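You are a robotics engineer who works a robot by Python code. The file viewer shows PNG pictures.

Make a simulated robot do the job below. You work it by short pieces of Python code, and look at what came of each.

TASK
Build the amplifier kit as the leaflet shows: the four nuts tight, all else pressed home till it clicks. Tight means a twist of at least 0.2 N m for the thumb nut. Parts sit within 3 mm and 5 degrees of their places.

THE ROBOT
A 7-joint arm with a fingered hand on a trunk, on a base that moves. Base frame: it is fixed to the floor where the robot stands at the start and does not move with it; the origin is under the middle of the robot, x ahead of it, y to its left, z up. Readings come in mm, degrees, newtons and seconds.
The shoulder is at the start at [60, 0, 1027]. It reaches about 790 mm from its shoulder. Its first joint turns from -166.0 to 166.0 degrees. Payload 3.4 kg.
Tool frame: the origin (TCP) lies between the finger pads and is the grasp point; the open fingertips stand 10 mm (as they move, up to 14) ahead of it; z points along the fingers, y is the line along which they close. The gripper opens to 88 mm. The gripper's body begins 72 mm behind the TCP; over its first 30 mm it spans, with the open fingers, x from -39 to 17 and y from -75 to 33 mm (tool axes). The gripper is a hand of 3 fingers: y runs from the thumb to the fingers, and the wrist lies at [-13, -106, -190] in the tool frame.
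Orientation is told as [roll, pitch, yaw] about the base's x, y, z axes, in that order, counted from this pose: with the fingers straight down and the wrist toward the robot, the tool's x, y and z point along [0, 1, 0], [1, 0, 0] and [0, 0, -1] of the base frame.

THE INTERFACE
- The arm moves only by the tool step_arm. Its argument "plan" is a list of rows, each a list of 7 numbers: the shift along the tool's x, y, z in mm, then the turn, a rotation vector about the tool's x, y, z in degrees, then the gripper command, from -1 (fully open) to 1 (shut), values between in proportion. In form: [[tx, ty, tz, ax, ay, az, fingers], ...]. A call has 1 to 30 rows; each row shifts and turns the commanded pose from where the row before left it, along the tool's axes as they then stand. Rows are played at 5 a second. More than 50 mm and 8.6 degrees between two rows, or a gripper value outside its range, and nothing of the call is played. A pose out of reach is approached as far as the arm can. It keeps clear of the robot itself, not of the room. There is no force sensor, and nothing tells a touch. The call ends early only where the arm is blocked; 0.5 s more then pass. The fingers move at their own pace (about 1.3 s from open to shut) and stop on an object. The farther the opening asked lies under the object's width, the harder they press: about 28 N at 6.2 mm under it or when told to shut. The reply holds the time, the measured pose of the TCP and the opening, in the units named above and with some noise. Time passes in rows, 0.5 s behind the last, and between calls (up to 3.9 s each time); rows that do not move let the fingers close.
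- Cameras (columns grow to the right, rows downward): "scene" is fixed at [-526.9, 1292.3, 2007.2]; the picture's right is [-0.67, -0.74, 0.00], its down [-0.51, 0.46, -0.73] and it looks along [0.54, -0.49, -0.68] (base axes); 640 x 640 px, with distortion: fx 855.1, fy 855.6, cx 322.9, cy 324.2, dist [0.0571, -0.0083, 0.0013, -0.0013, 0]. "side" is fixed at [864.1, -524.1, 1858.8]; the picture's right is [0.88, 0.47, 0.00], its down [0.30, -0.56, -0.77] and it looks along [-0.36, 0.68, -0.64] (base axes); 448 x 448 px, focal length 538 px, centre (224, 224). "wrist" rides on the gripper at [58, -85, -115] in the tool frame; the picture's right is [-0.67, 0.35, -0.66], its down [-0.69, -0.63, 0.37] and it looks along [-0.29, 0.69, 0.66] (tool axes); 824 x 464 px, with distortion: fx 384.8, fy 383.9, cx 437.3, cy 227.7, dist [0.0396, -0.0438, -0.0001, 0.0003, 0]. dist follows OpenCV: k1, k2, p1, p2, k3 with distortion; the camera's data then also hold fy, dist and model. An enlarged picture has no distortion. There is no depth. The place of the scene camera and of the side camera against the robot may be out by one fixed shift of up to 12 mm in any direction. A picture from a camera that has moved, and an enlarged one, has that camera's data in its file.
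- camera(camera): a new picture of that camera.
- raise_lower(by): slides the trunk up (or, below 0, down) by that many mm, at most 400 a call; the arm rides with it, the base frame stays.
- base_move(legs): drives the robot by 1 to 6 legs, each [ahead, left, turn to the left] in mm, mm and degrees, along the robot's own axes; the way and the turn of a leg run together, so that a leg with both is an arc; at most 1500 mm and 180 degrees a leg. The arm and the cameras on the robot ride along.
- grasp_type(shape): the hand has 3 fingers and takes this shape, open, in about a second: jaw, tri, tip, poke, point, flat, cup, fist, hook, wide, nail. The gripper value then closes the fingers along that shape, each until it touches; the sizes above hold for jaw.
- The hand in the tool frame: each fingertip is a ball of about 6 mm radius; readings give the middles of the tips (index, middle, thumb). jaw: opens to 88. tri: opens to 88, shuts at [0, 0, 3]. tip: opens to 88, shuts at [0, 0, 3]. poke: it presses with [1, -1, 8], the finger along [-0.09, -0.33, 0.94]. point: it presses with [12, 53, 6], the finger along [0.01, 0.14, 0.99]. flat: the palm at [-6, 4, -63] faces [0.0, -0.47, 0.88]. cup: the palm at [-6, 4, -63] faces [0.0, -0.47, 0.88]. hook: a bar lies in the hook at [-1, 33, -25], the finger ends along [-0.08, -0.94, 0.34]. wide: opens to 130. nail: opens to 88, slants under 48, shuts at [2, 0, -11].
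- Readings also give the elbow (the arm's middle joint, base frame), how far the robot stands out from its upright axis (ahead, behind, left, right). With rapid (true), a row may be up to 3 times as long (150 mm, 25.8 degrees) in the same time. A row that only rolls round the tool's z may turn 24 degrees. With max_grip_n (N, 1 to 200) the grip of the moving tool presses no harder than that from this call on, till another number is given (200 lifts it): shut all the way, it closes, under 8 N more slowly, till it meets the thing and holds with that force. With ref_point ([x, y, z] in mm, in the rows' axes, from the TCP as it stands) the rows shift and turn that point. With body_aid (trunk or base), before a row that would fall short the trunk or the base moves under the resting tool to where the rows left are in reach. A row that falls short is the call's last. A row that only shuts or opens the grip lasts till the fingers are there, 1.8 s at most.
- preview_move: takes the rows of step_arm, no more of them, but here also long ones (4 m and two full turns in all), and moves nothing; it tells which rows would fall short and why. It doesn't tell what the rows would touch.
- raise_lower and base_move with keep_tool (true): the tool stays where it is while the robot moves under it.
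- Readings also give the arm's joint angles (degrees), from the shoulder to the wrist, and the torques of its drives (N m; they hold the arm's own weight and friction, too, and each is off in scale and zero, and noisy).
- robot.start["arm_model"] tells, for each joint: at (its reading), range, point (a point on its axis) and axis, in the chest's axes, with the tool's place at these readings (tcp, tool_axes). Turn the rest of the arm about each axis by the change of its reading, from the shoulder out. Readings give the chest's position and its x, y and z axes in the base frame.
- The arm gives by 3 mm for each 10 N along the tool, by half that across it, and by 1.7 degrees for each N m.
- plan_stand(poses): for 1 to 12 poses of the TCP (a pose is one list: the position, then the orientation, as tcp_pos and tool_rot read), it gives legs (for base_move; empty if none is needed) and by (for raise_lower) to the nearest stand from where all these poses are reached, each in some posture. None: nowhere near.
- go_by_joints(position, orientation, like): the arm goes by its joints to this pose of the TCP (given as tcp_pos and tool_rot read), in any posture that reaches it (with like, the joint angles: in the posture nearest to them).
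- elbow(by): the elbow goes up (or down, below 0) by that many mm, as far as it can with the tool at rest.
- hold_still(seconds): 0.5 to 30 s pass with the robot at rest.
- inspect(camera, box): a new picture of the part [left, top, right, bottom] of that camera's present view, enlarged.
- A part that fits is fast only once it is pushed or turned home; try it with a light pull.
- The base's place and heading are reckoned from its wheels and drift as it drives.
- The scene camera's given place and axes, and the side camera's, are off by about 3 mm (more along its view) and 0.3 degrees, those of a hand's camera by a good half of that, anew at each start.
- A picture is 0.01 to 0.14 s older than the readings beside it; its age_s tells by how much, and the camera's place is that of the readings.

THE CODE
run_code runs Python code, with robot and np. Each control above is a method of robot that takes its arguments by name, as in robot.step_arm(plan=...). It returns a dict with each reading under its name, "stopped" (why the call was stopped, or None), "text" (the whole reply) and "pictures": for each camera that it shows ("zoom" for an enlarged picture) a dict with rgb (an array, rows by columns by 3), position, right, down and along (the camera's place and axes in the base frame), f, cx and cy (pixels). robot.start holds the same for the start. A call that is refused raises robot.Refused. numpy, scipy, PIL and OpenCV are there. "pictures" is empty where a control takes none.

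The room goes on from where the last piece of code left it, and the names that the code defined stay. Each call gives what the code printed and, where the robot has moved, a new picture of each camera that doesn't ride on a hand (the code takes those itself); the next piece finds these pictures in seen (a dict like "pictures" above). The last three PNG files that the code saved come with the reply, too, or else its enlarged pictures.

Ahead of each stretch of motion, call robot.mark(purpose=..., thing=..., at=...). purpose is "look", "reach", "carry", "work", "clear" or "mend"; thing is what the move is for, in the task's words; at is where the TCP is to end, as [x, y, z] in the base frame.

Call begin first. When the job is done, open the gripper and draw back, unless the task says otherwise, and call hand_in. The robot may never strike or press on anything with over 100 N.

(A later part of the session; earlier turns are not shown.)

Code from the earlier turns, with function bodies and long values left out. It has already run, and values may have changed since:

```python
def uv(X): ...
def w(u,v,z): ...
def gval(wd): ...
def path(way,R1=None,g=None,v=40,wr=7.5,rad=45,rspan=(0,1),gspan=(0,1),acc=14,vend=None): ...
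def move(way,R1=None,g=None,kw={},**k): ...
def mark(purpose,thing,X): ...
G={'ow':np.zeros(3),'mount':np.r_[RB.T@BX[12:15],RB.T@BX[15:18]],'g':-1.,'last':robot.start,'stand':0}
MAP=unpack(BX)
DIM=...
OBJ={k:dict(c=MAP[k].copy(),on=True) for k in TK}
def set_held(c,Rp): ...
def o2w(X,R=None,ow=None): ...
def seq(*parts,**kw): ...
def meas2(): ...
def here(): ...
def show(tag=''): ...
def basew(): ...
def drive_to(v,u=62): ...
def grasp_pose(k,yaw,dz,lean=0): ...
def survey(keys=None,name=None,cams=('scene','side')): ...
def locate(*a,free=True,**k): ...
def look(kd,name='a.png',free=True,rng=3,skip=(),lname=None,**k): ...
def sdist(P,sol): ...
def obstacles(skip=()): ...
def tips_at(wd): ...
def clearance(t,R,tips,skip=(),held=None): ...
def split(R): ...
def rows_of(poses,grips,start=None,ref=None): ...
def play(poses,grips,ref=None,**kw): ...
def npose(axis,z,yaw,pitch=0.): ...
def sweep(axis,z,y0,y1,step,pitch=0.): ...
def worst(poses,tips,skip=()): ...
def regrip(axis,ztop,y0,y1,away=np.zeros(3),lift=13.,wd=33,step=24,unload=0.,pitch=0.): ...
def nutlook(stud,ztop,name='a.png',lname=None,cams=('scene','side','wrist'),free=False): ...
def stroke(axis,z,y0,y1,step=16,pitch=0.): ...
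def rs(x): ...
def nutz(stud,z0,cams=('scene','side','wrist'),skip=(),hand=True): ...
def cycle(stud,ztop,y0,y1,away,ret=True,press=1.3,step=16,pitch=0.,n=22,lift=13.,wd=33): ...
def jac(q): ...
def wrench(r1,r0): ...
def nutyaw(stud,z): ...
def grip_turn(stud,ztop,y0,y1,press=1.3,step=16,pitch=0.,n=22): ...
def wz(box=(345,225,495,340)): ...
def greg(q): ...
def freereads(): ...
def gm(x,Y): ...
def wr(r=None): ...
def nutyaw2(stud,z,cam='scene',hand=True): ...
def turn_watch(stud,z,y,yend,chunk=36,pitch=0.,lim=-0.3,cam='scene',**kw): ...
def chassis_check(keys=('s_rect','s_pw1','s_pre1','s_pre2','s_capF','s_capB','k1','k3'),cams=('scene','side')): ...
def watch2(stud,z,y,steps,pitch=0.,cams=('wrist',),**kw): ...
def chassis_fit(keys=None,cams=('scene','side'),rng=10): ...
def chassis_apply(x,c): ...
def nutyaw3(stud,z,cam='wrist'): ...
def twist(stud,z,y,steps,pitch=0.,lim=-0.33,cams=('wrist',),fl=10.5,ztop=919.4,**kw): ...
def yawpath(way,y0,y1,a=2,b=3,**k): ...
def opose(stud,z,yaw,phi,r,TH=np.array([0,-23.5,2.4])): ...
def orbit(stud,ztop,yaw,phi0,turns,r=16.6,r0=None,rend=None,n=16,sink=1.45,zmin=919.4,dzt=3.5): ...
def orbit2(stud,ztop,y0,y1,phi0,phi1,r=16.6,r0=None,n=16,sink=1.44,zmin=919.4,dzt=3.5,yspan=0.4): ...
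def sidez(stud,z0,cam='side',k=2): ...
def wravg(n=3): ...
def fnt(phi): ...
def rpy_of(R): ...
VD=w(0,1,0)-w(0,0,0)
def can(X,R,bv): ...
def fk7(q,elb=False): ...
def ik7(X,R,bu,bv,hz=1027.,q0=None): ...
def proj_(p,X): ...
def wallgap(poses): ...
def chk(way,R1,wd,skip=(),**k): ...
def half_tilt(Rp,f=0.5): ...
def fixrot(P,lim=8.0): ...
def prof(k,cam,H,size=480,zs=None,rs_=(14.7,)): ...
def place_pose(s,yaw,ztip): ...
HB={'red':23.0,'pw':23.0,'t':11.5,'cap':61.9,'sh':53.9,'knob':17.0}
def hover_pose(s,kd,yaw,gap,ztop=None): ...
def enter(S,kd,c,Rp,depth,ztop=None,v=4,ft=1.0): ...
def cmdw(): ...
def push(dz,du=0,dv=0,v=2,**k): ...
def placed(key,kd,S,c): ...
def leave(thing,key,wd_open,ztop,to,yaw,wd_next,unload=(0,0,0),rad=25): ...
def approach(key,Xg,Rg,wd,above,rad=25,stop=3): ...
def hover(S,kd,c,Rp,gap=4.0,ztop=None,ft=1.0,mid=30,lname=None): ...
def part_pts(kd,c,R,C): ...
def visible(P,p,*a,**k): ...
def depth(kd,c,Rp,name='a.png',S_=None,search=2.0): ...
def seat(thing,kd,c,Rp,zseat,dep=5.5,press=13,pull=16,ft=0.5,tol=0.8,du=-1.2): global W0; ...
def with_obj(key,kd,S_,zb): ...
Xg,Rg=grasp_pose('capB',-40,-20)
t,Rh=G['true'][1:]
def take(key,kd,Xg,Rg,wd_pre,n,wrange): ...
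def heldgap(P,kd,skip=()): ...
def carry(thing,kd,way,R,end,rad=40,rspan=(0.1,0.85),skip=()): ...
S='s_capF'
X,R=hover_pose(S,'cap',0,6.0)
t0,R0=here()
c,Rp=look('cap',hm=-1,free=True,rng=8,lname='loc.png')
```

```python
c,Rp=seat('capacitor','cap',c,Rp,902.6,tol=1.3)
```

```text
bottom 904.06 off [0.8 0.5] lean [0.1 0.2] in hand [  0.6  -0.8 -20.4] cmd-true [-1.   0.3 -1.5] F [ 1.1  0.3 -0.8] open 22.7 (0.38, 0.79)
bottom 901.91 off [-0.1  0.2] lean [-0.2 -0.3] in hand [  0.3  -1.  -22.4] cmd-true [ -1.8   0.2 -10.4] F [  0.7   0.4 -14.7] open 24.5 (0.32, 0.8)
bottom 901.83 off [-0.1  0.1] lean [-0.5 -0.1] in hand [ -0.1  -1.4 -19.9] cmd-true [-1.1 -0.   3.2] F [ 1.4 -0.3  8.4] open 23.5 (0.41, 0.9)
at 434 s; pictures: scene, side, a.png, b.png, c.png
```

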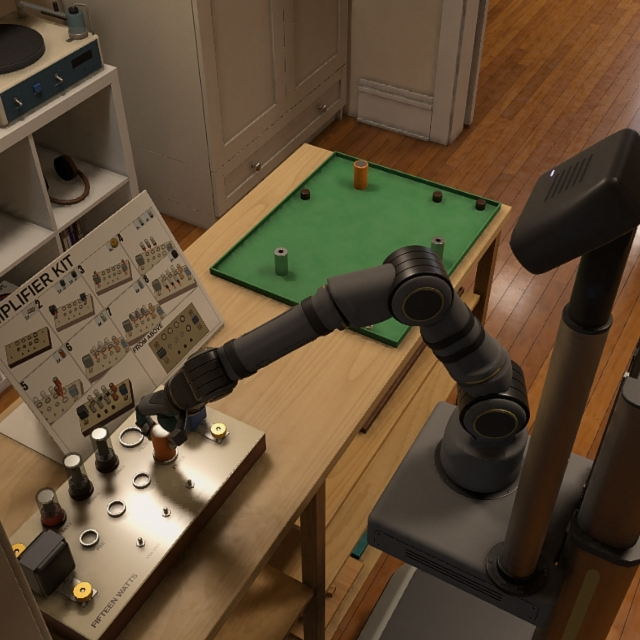

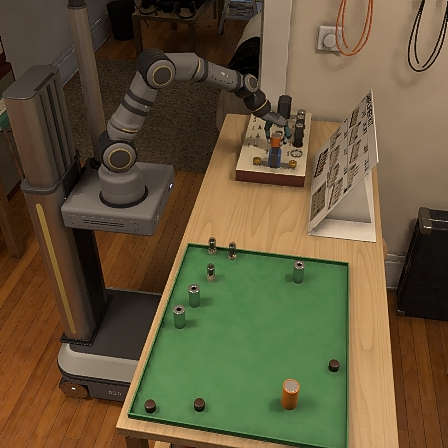

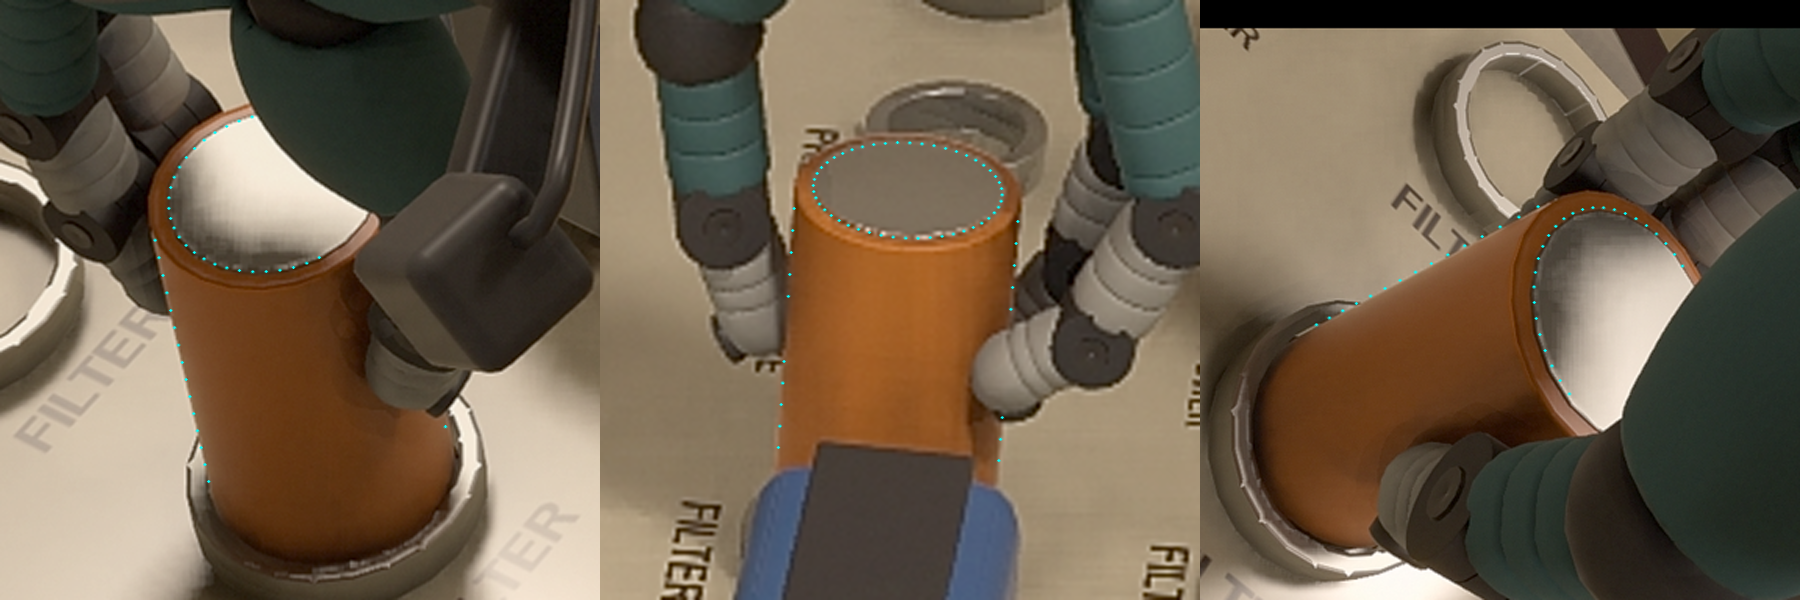

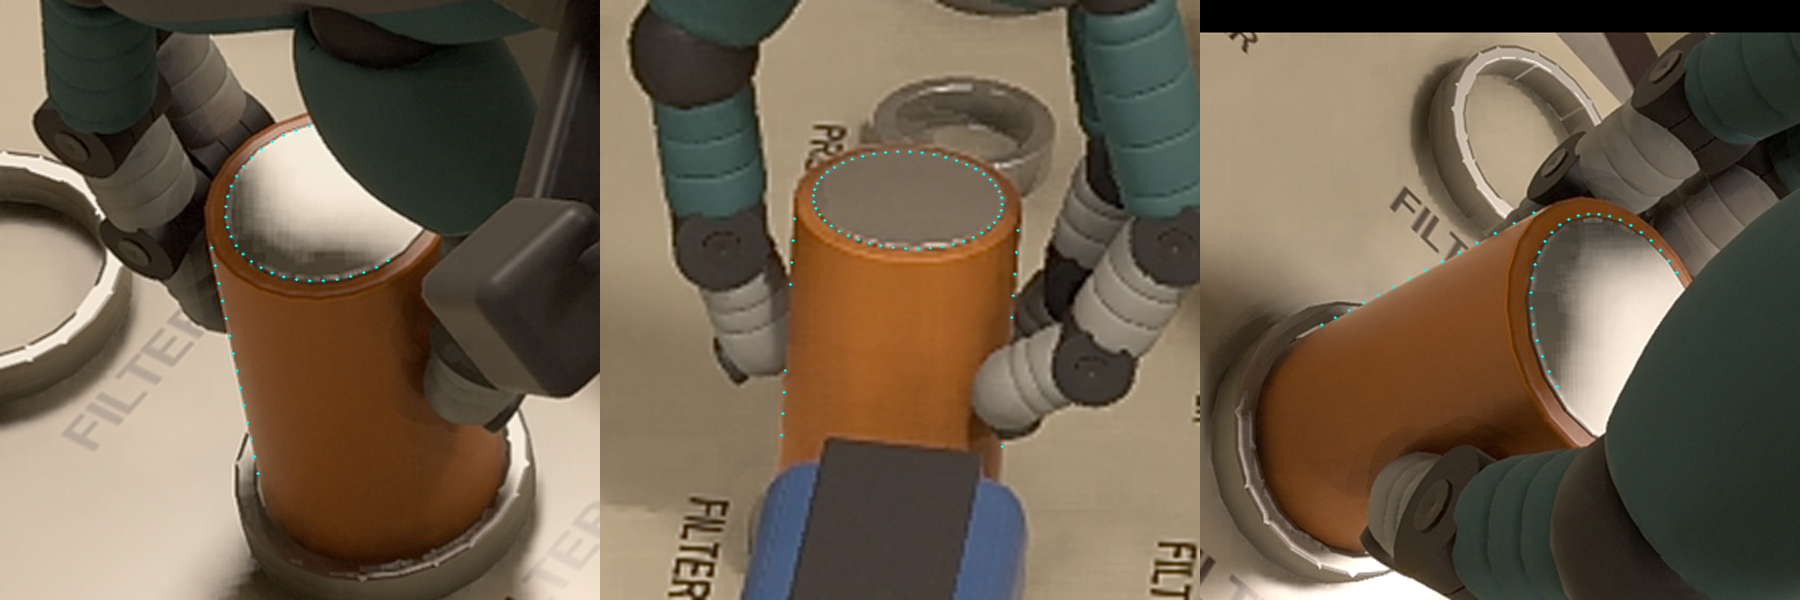

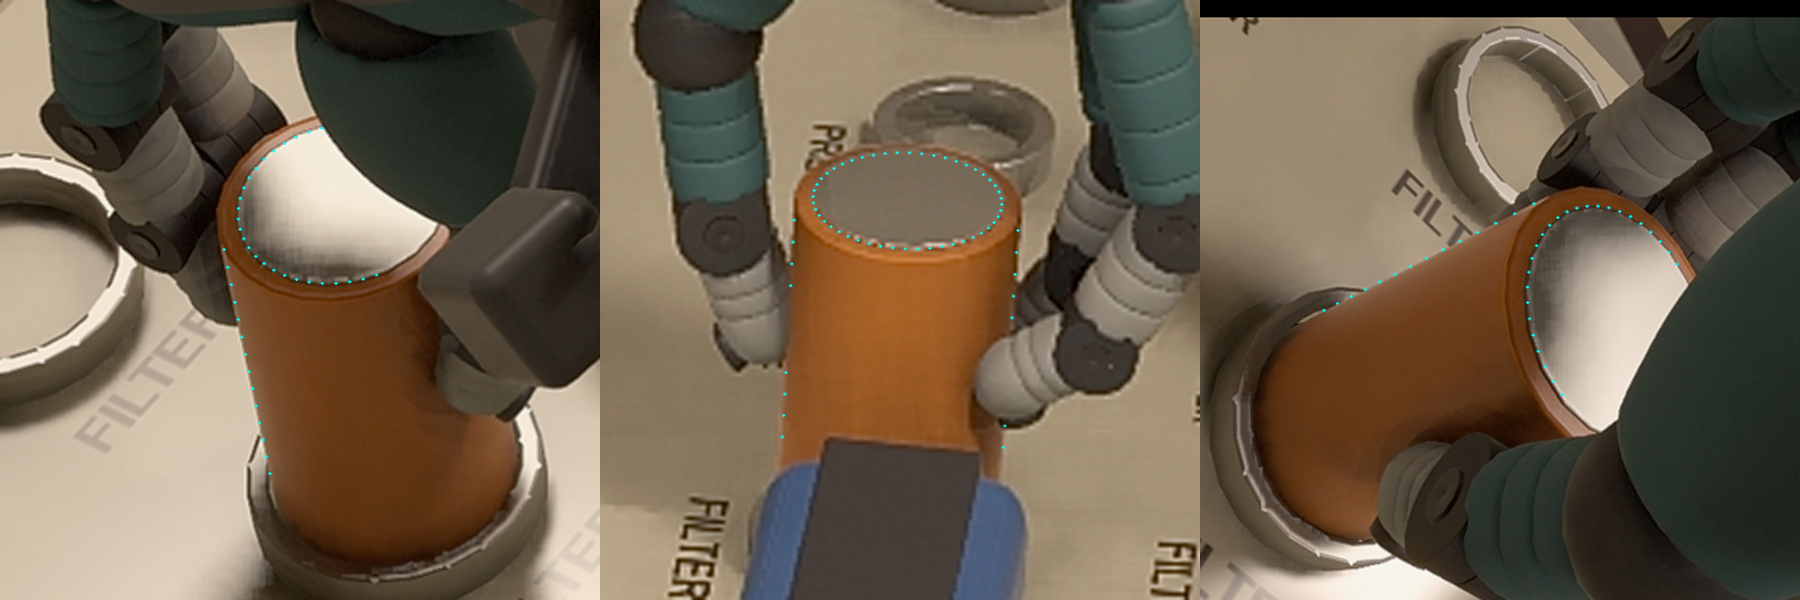

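```python
placed('capB','cap',S,c)
Xg,Rg=grasp_pose('capA',-28,-20)
for bv in (140,170,200): print(bv,ik7(Xg,Rg,62,bv)[0][3],ik7(Xg+[0,0,85],Rg,62,bv)[0][3])
for bv in (400,430,460): print(bv,[(y,ik7(*place_pose('s_capB',y,942),62,bv)[0][3],ik7(*place_pose('s_capB',y,1010),62,bv)[0][3]) for y in (15,25)])
leave('capacitor','capB',45,964,w(672,-122+338,985),-28,52); show()
mark('reach','capacitor',Xg)
drive_to(170)
locate(14,name='loc.png')
print(basew())
survey(['capA','knob1','capB'],name='a.png')
```

```text
140 67.0 58.0
170 60.0 51.0
200 52.0 40.0
400 [(15, np.float64(51.0), np.float64(37.0)), (25, np.float64(53.0), np.float64(40.0))]
430 [(15, np.float64(61.0), np.float64(51.0)), (25, np.float64(62.0), np.float64(52.0))]
460 [(15, np.float64(69.0), np.float64(60.0)), (25, np.float64(69.0), np.float64(61.0))]
way (19, (35.4, 'blue', 9, 0))
every row is in reach
fingertips at the last pose, as now bent (base frame): [[597.0, 422.0, 982.0], [594.0, 408.0, 982.0], [559.0, 423.0, 982.0]]
 t 439.5 tcp uv [674.58 216.17 984.26] rpy [  0.14   0.07 -27.84] meas-cmd [ 2.58  0.18 -0.74] [0.15 0.04 0.16] open 51.3 tips [[5.2, 31.7, 2.8], [-10.4, 31.4, 2.7], [-0.2, -32.8, 1.9]] 
locate: tcp uv [ 675.19 -126.9   984.77] rpy [  0.49   0.09 -27.31] shift [-0.21 -1.23  0.36] rot [ 0.42 -0.01  0.24] (0.24, 0.9) n 230 sd [0.14 0.23 0.28] 
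[ 64.34 160.33   0.94]
[('capA', [0.97, 0.99]), ('capB', [0.53, 0.43]), ('knob1', [0.98, 0.98])]
at 442 s; pictures: scene, side, loc.png, a.png
```

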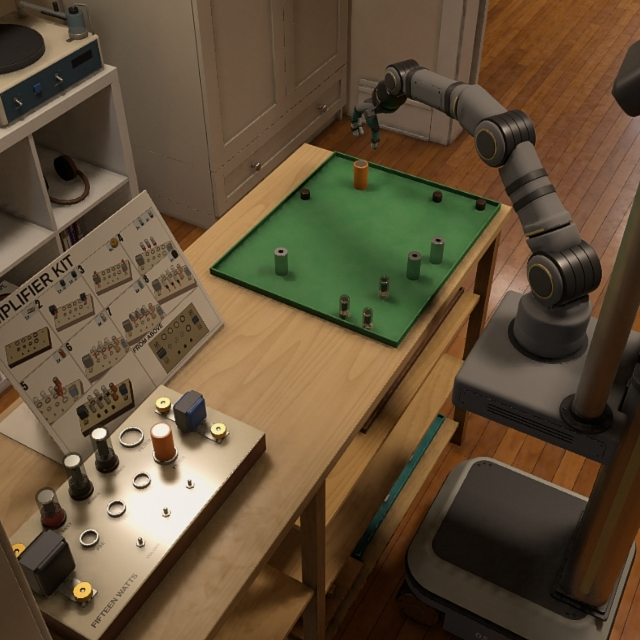

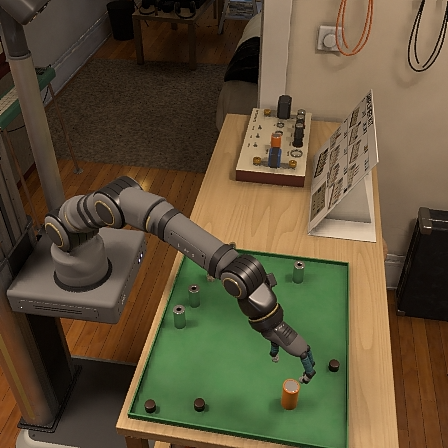

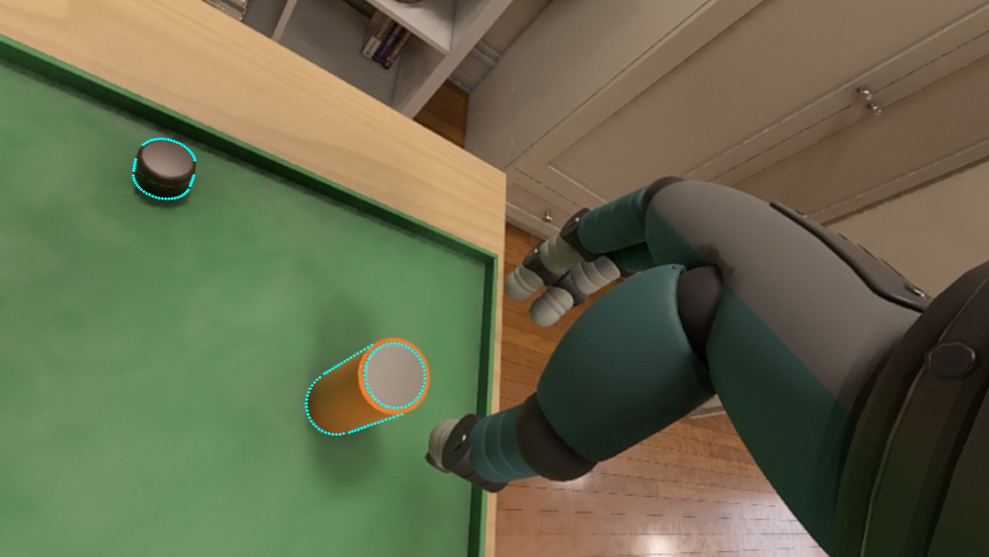

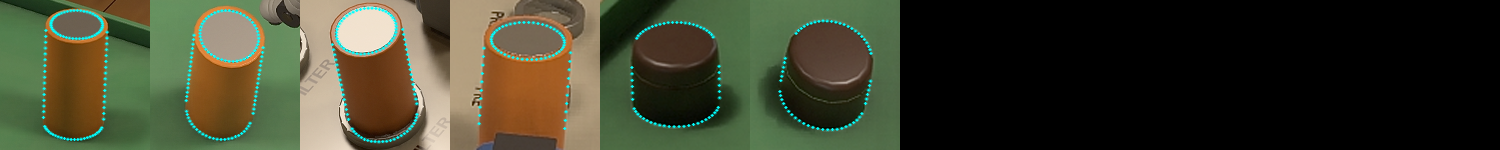

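```python
approach('capA',Xg,Rg,52,50,rad=15)
```

```text
way (4, (8.5, 'capA', 9, -28))
locate: tcp uv [ 683.79 -120.31  903.4 ] rpy [  0.07   0.03 -28.07] shift [-0.97  0.16  1.22] rot [ 0.01 -0.   -0.27] (0.34, 0.89) n 152 sd [0.14 0.1  0.19] 
in hand [ -2.46  -0.63 -15.68]
at 443 s; pictures: scene, side, loc.png
```

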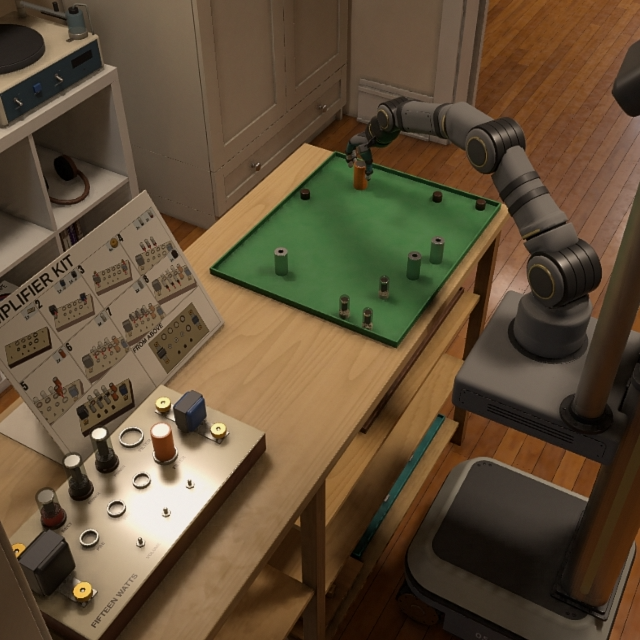

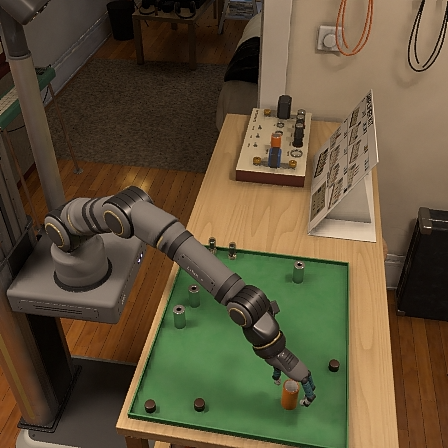

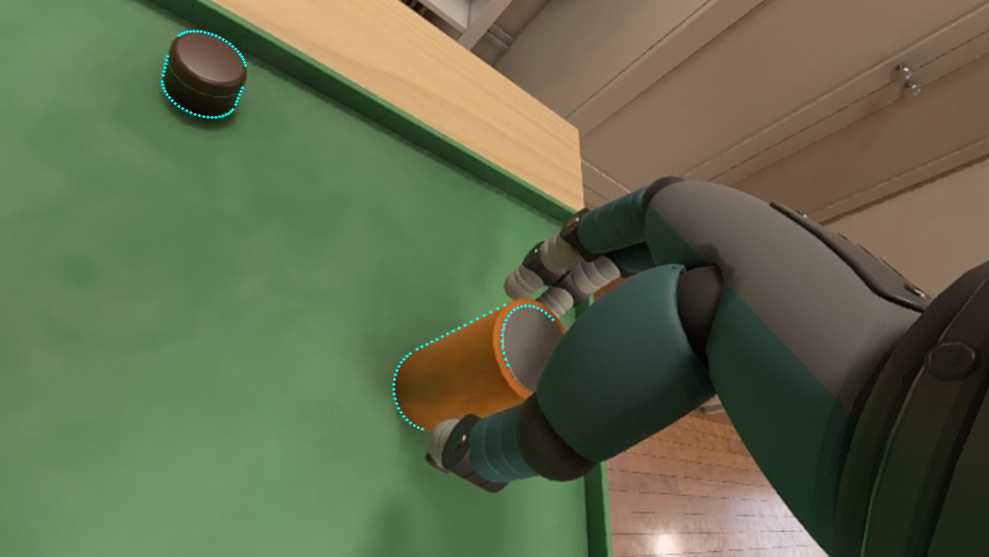

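```python
for bv in (540,565,590):
    print(bv,'pre1',[(y,ik7(*place_pose('s_pre1',y,935),62,bv)[0][3],ik7(*place_pose('s_pre1',y,1030),62,bv)[0][3]) for y in (0,15)],
      'sh3',[ik7(*grasp_pose('sh3',y,60),62,bv)[0][3] for y in (-60,-40)],'sh1',[ik7(*grasp_pose('sh1',y,60),62,bv)[0][3] for y in (-30,)])
for s_ in ('s_pre1','s_pre2','s_pre3'):
    print(s_,[(y,clearance(*place_pose(s_,y,932),tips_at(34))[:2]) for y in (-30,-15,0,15,30)])
c,Rp=take('capA','cap',Xg,Rg,41,15,(21,31))
S='s_capB'
X,R=hover_pose(S,'cap',22,6.0)
t0,R0=here()
BV=560
carry('capacitor','cap',[np.r_[t0[:2],985],np.r_[(X-VD*(BV-basew()[1]))[:2],1012]],R,X-[0,0,12],rad=45,rspan=(0.1,0.9))
drive_to(BV)
c,Rp=look('cap',hm=-1,free=True,rng=14,lname='loc.png')
print(uv(MAP[S]),basew())
```

```text
540 pre1 [(0, np.float64(55.0), np.float64(36.0)), (15, np.float64(63.0), np.float64(48.0))] sh3 [np.float64(79.0), np.float64(74.0)] sh1 [np.float64(53.0)]
565 pre1 [(0, np.float64(64.0), np.float64(50.0)), (15, np.float64(71.0), np.float64(58.0))] sh3 [np.float64(70.0), np.float64(65.0)] sh1 [np.float64(45.0)]
590 pre1 [(0, np.float64(72.0), np.float64(60.0)), (15, np.float64(78.0), np.float64(66.0))] sh3 [np.float64(60.0), np.float64(53.0)] sh1 [np.float64(32.0)]
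s_pre1 [(-30, (11.2, 'red')), (-15, (7.2, 'red')), (0, (9.0, 'red')), (15, (6.5, 'red')), (30, (9.7, 'red'))]
s_pre2 [(-30, (11.0, 'pwB')), (-15, (7.1, 'pwB')), (0, (9.0, 'pwB')), (15, (6.4, 'pwB')), (30, (9.7, 'pwB'))]
s_pre3 [(-30, (10.9, 'pwA')), (-15, (7.1, 'pwA')), (0, (9.1, 'pwA')), (15, (6.4, 'pwA')), (30, (9.8, 'pwA'))]
 t 445.3 tcp uv [ 683.98 -121.77  898.38] rpy [  0.11   0.02 -27.94] meas-cmd [ 0.32 -0.41 -0.69] [ 0.11 -0.    0.06] open 24.7 tips [[5.0, 18.1, 3.1], [-10.5, 17.8, 3.3], [-0.2, -20.2, 2.3]] 
held [ -1.25  -1.48 -20.69] [-0.29  0.01  0.44  0.   -0.   -0.02]
hand (82.7, 'sh1', 3, 9) part (52.3, 'sh1')
 t 449.9 tcp uv [ 637.84  378.84 1012.73] rpy [-0.1   0.19 21.93] meas-cmd [-0.34  0.47  0.73] [-0.2   0.08 -0.07] open 23.5 tips [[4.5, 16.6, 3.2], [-9.7, 17.4, 2.7], [0.0, -20.8, 2.5]] 
locate: tcp uv [ 644.37  764.75 1012.09] rpy [-0.02  0.08 21.06] shift [ 3.76 -0.94 -1.02] rot [-0.   -0.06 -0.18] (0.64, 0.71) n 752 sd [0.1  0.07 0.09] 
part cap uv [ 644.16  762.6  1032.63] lean to u,v (deg) [ 0.3  -0.32] yaw 30.44 (0.31, 0.83) sd [0.08 0.05 0.08 0.11 0.13 0.  ] [('scene', 86), ('side', 98), ('wrist', 64)]
in hand [ -1.94  -1.   -20.54] tilt [-0.42  0.09]
[637.27 774.5  908.49] [ 66.82 559.73  -0.06]
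at 452 s; pictures: scene, side, loc.png, a.png
```

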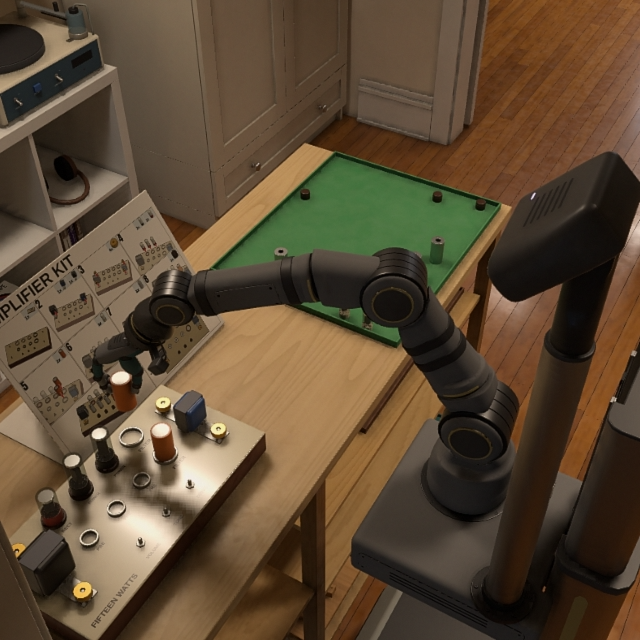

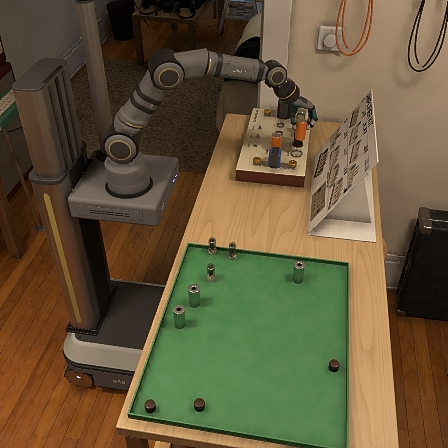

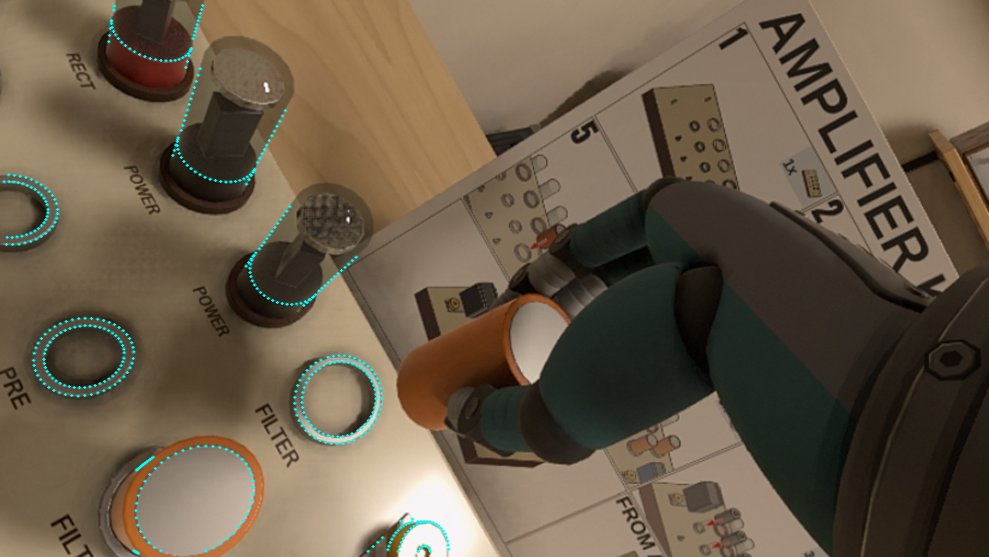

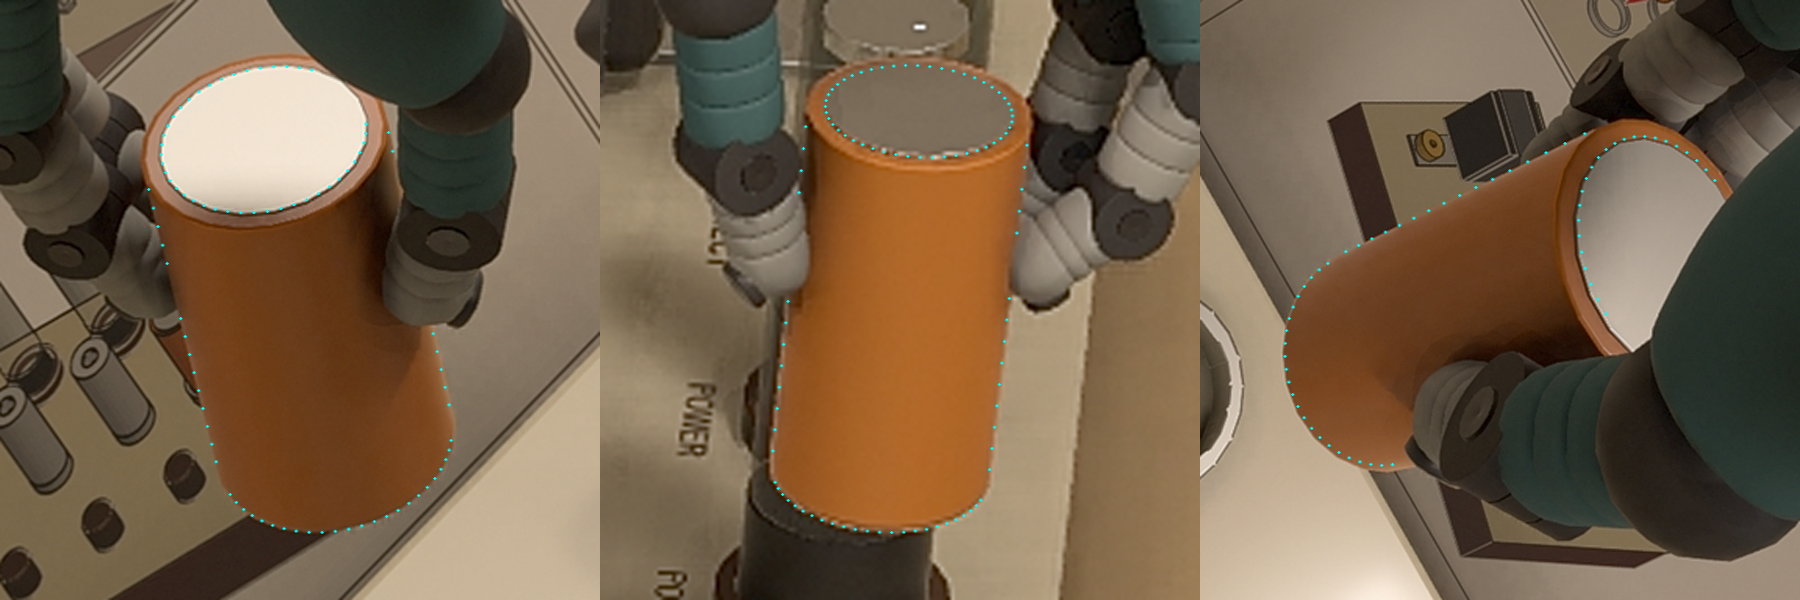

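```python
c,Rp=hover(S,'cap',c,Rp,gap=4.5,ft=0.5)
```

```text
way (3, (21.5, 'capB', 10, 21))
locate: tcp uv [638.37 775.15 955.9 ] rpy [-0.13 -0.28 21.04] shift [ 0.5  -1.56  0.66] rot [ 0.28 -0.38  0.03] (0.67, 0.66) n 615 sd [0.04 0.04 0.09] 
part cap uv [638.2  772.84 976.54] lean to u,v (deg) [ 0.41 -0.32] yaw 30.41 (0.33, 0.8) sd [0.08 0.05 0.1  0.11 0.12 0.  ] [('scene', 82), ('side', 98), ('wrist', 64)]
in hand [ -2.15  -0.89 -20.65] tilt [-0.58  0.55]
bottom [ 0.49 -1.31  6.15]
at 453 s; pictures: scene, side, a.png
```

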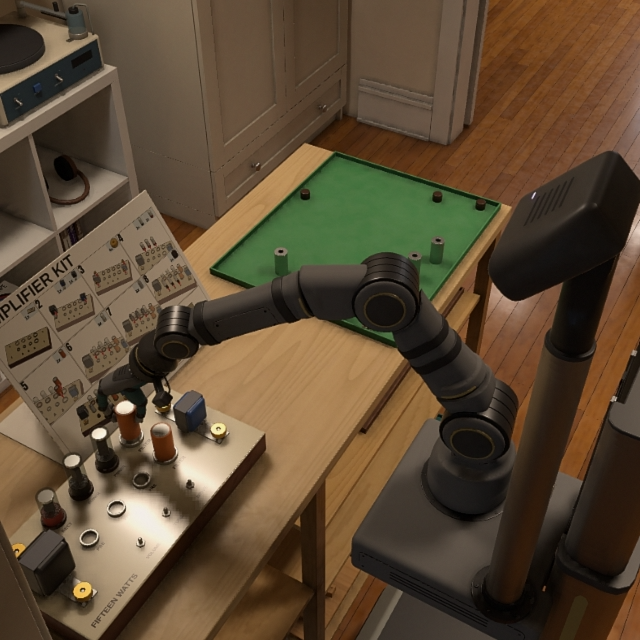

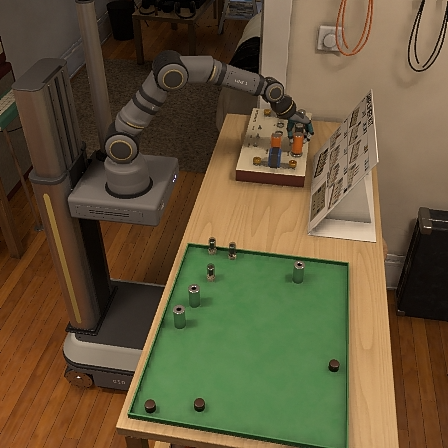

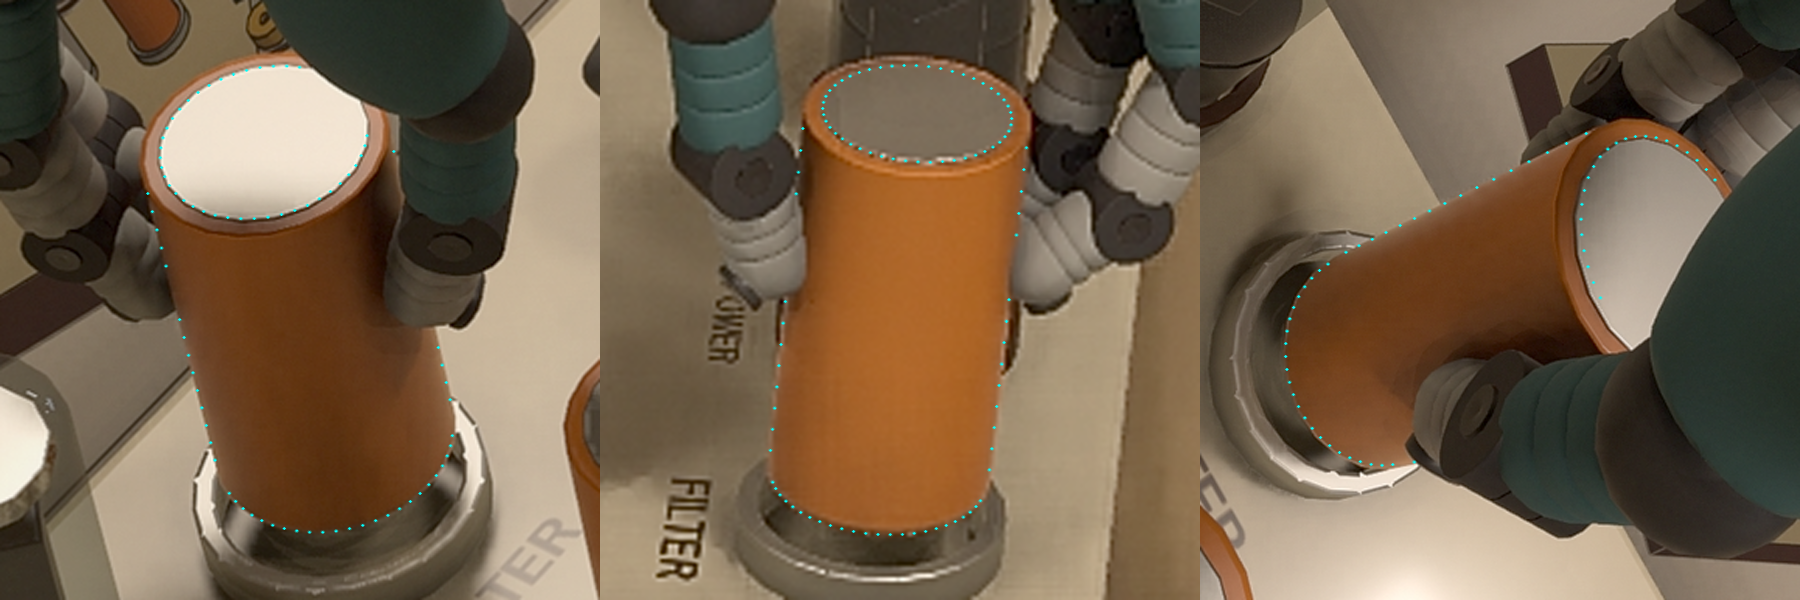

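```python
c,Rp=seat('capacitor','cap',c,Rp,901.9,dep=6.2,pull=15)
b=basew()
for k in ('t1','t2','t3'):
    print(k,[(y,clearance(*grasp_pose(k,y,24),tips_at(40),skip=(k,))[:2],ik7(*grasp_pose(k,y,24),b[0],b[1])[0][3]) for y in (-60,-40,-20,0)])
```

```text
bottom 902.82 off [-0.5  0.6] lean [-0.2  0.2] in hand [ -2.2  -0.9 -20.5] cmd-true [ 0.4 -0.5 -0.7] F [-1.8 -0.7 -2. ] open 23.5 (0.29, 0.84)
bottom 901.85 off [-0.1  0. ] lean [-0.1 -0.2] in hand [ -2.8  -0.4 -23. ] cmd-true [ -0.8  -0.5 -10.2] F [ -6.4   0.6 -16.9] open 24.5 (0.25, 0.87)
bottom 901.83 off [-0.  0.] lean [-0.1 -0.2] in hand [ -3.   -0.5 -21.8] cmd-true [ 0.1 -0.6  3.6] F [-4.6 -0.6  3.8] open 23.9 (0.27, 0.88)
t1 [(-60, (27.7, 't2'), np.float64(117.0)), (-40, (17.8, 't2'), np.float64(119.0)), (-20, (9.6, 't2'), np.float64(117.0)), (0, (7.4, 't2'), np.float64(110.0))]
t2 [(-60, (18.1, 't1'), np.float64(130.0)), (-40, (6.1, 't1'), np.float64(131.0)), (-20, (1.3, 't1'), np.float64(128.0)), (0, (0.9, 't1'), np.float64(122.0))]
t3 [(-60, (39.6, 'sh2'), np.float64(111.0)), (-40, (52.2, 'sh2'), np.float64(111.0)), (-20, (65.9, 'sh2'), np.float64(106.0)), (0, (63.8, 't1'), np.float64(97.0))]
at 457 s; pictures: scene, side, a.png, b.png, c.png
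```

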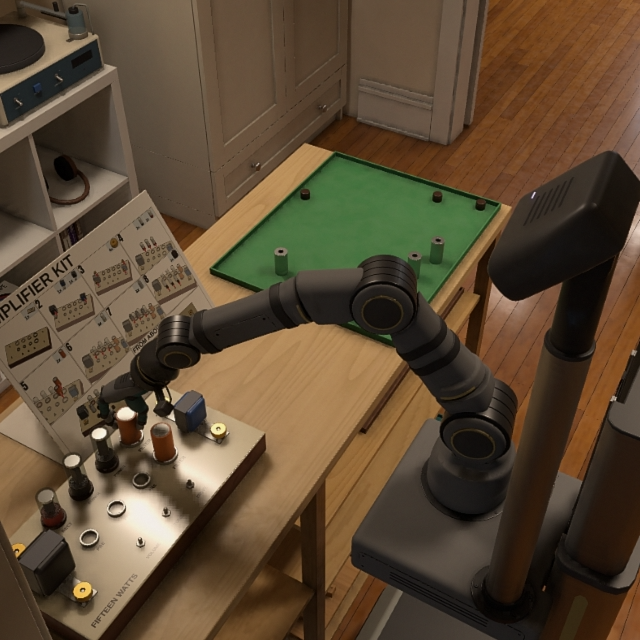

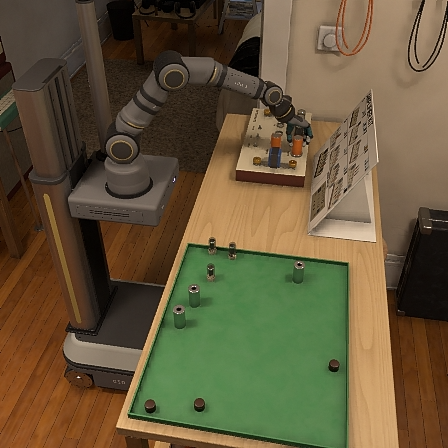

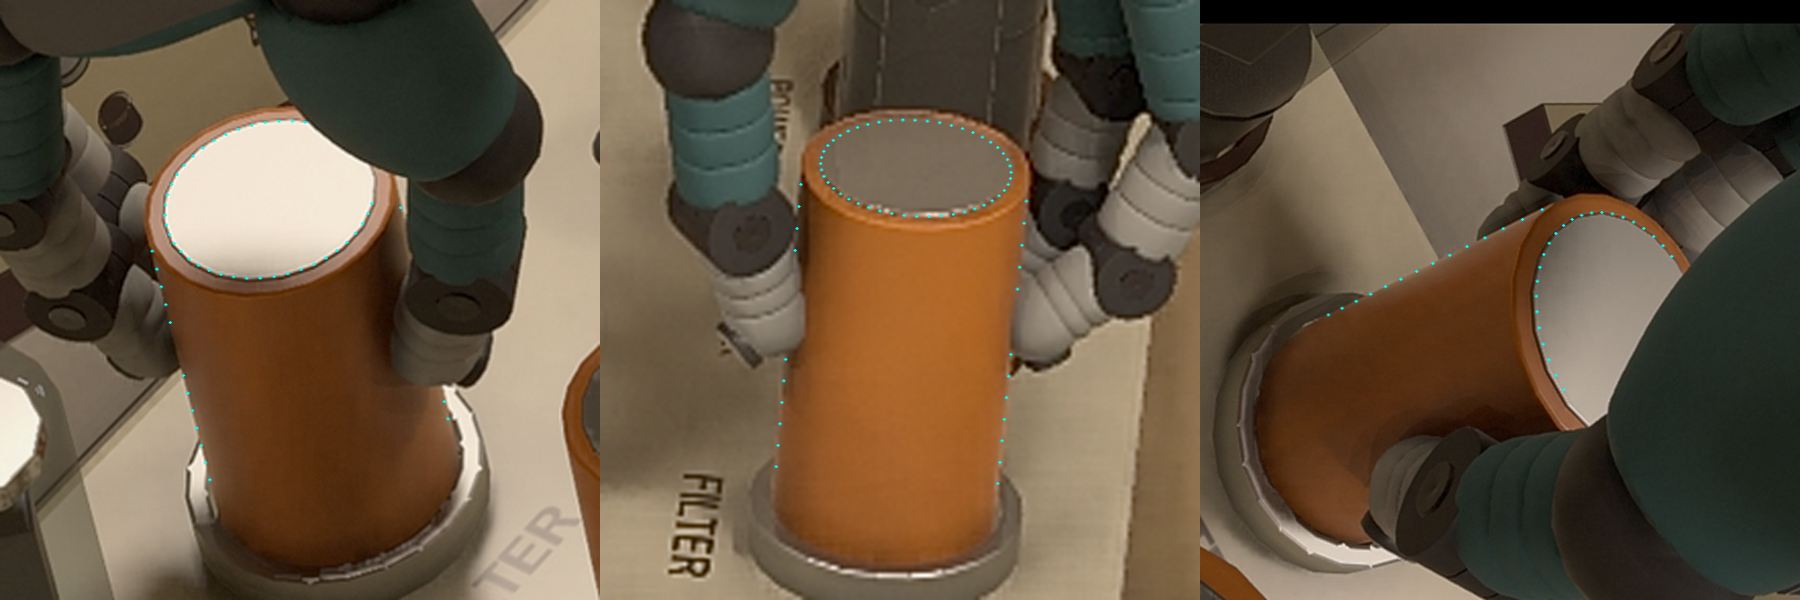

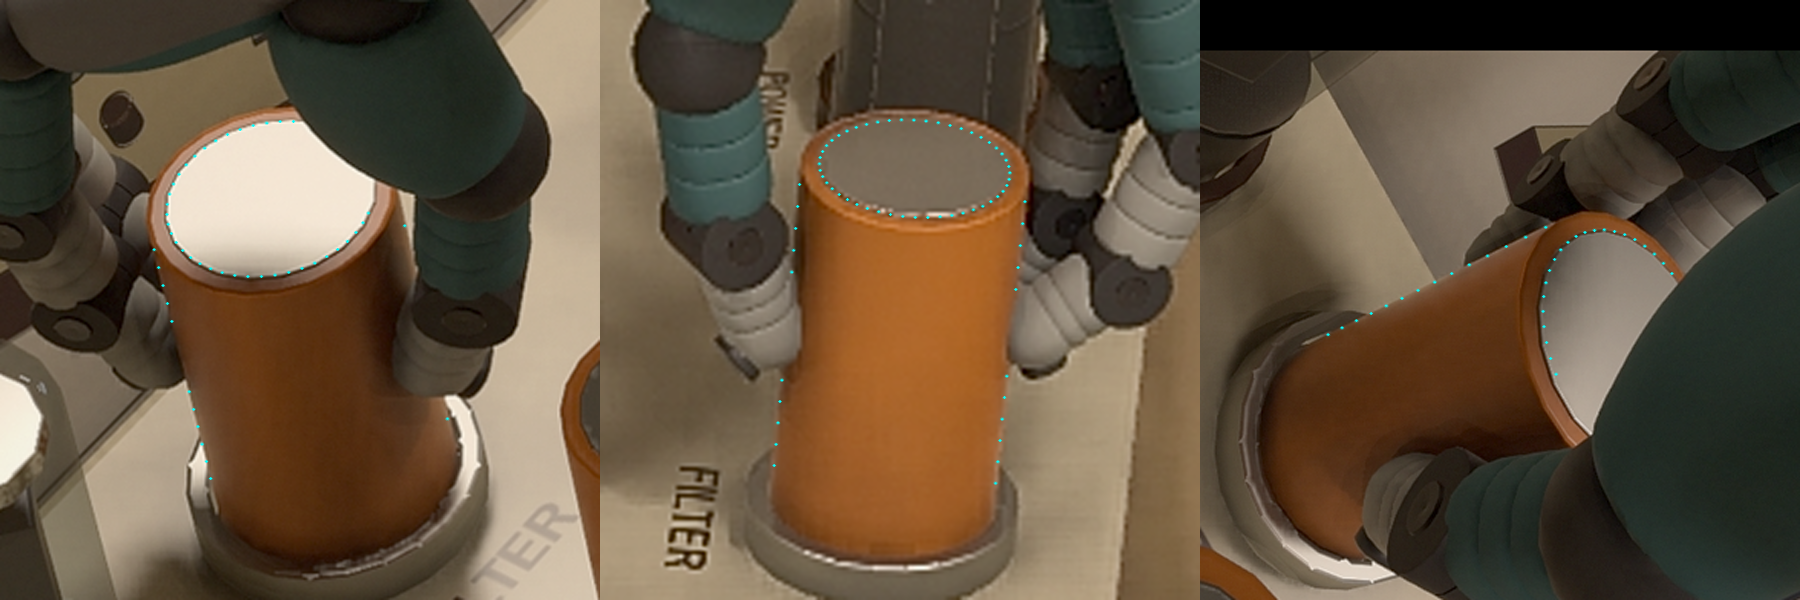

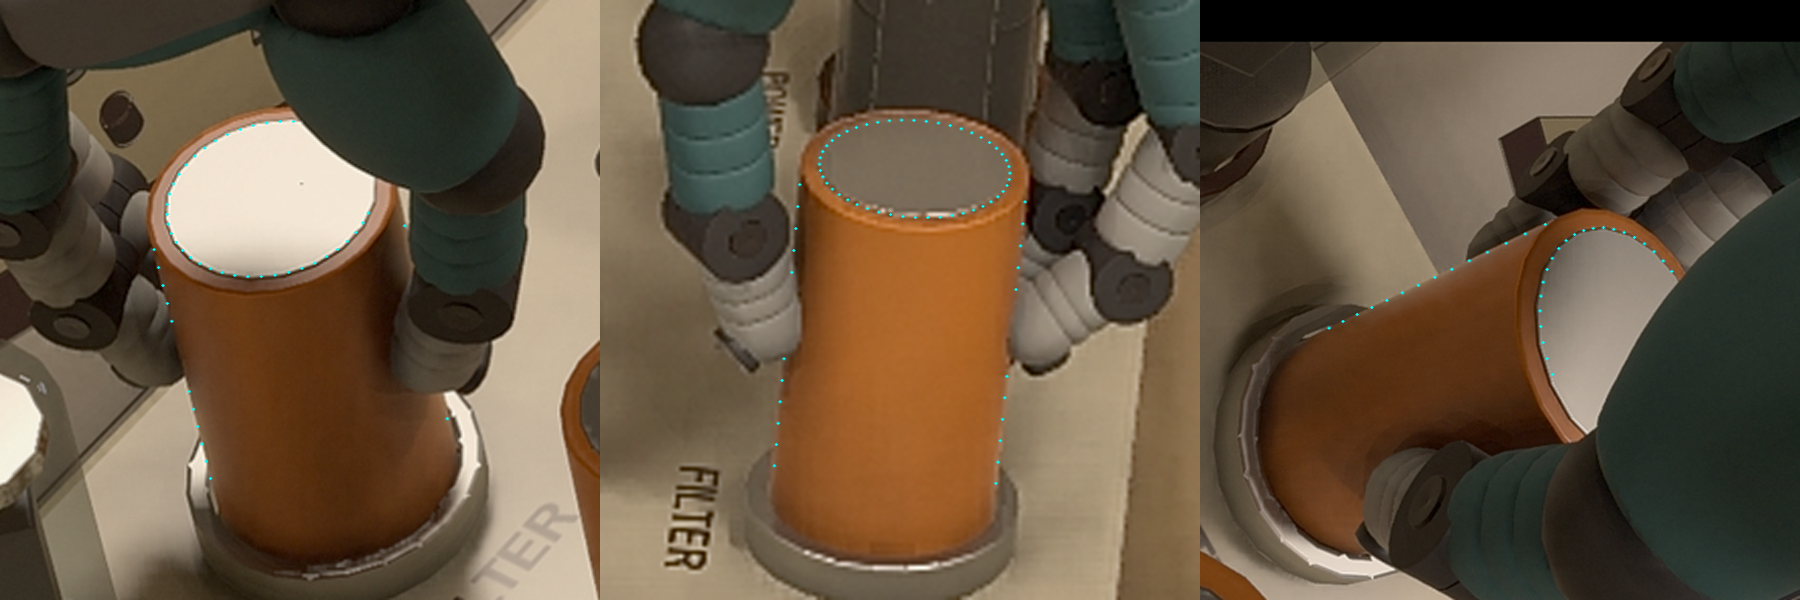

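```python
placed('capA','cap',S,c)
Xg,Rg=grasp_pose('t1',-45,24)
leave('capacitor','capA',44,964,Xg+[0,0,62],-45,40,rad=30); show()
mark('reach','small tube',Xg)
locate(8,name='loc.png')
survey(['t1','t2','t3','capA'],name='a.png')
```

```text
way (17, (15.6, 'capB', 10, 21))
every row is in reach
fingertips at the last pose, as now bent (base frame): [[403.0, 441.0, 950.0], [398.0, 428.0, 950.0], [368.0, 453.0, 950.0]]
 t 463.0 tcp uv [499.74 297.35 955.18] rpy [ -0.11  -0.23 -45.11] meas-cmd [0.03 1.11 0.46] [-0.2  -0.16 -0.11] open 41.2 tips [[4.8, 27.0, 3.7], [-9.1, 25.9, 2.5], [0.3, -26.9, 2.5]] 
locate: tcp uv [497.17 299.16 954.71] rpy [ -0.14  -0.14 -45.18] shift [-2.57  1.8  -0.47] rot [ 0.02  0.1  -0.07] (0.19, 0.97) n 557 sd [0.07 0.1  0.18] 
[('capA', [0.85, 0.75]), ('t1', [0.85, 0.99]), ('t2', [0.69, 0.99]), ('t3', [0.96, 0.94])]
at 463 s; pictures: scene, side, loc.png, a.png
```

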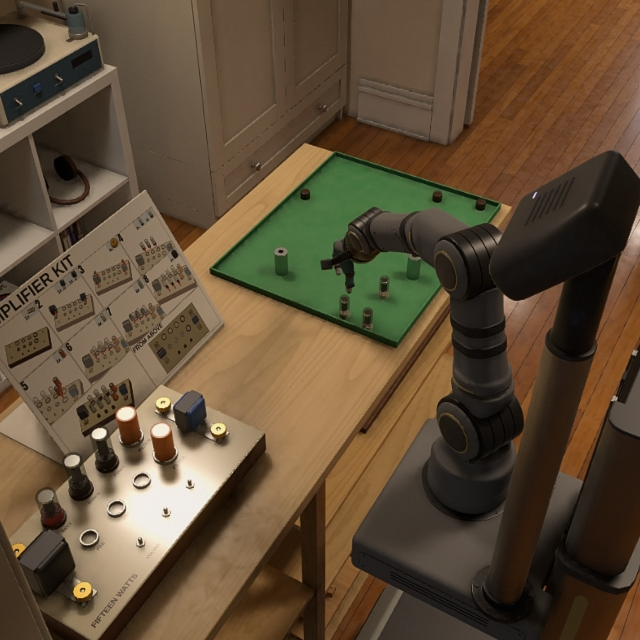

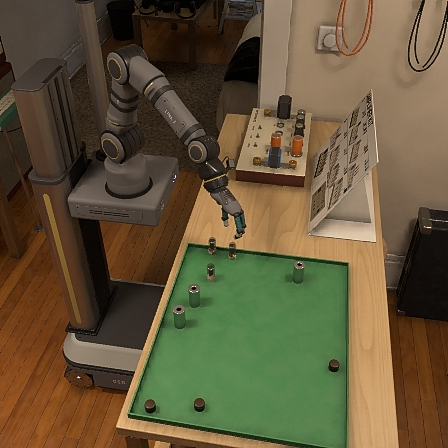

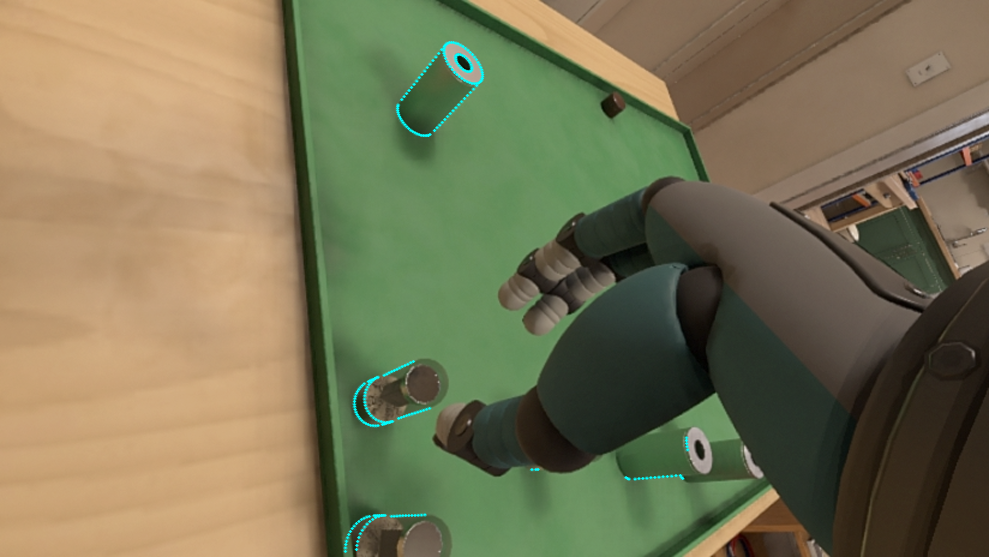

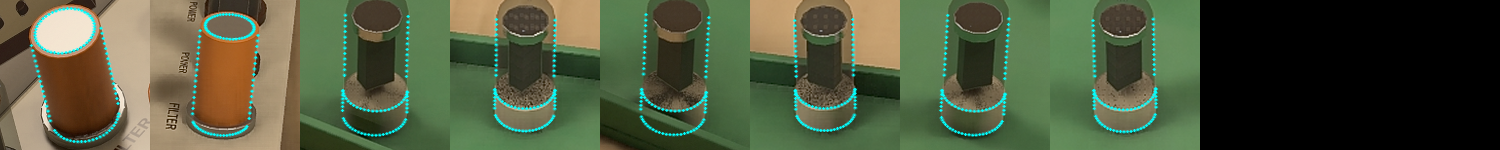

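```python
approach('t1',Xg,Rg,40,42,rad=10)
```

```text
way (3, (8.2, 't1', 9, -45))
locate: tcp uv [499.66 295.01 896.44] rpy [ -0.15  -0.02 -45.2 ] shift [ 0.65 -1.69  0.95] rot [-0.    0.2  -0.04] (0.13, 0.91) n 322 sd [0.03 0.08 0.13] 
in hand [-0.54 -1.85 27.72]
at 464 s; pictures: scene, side, loc.png
```

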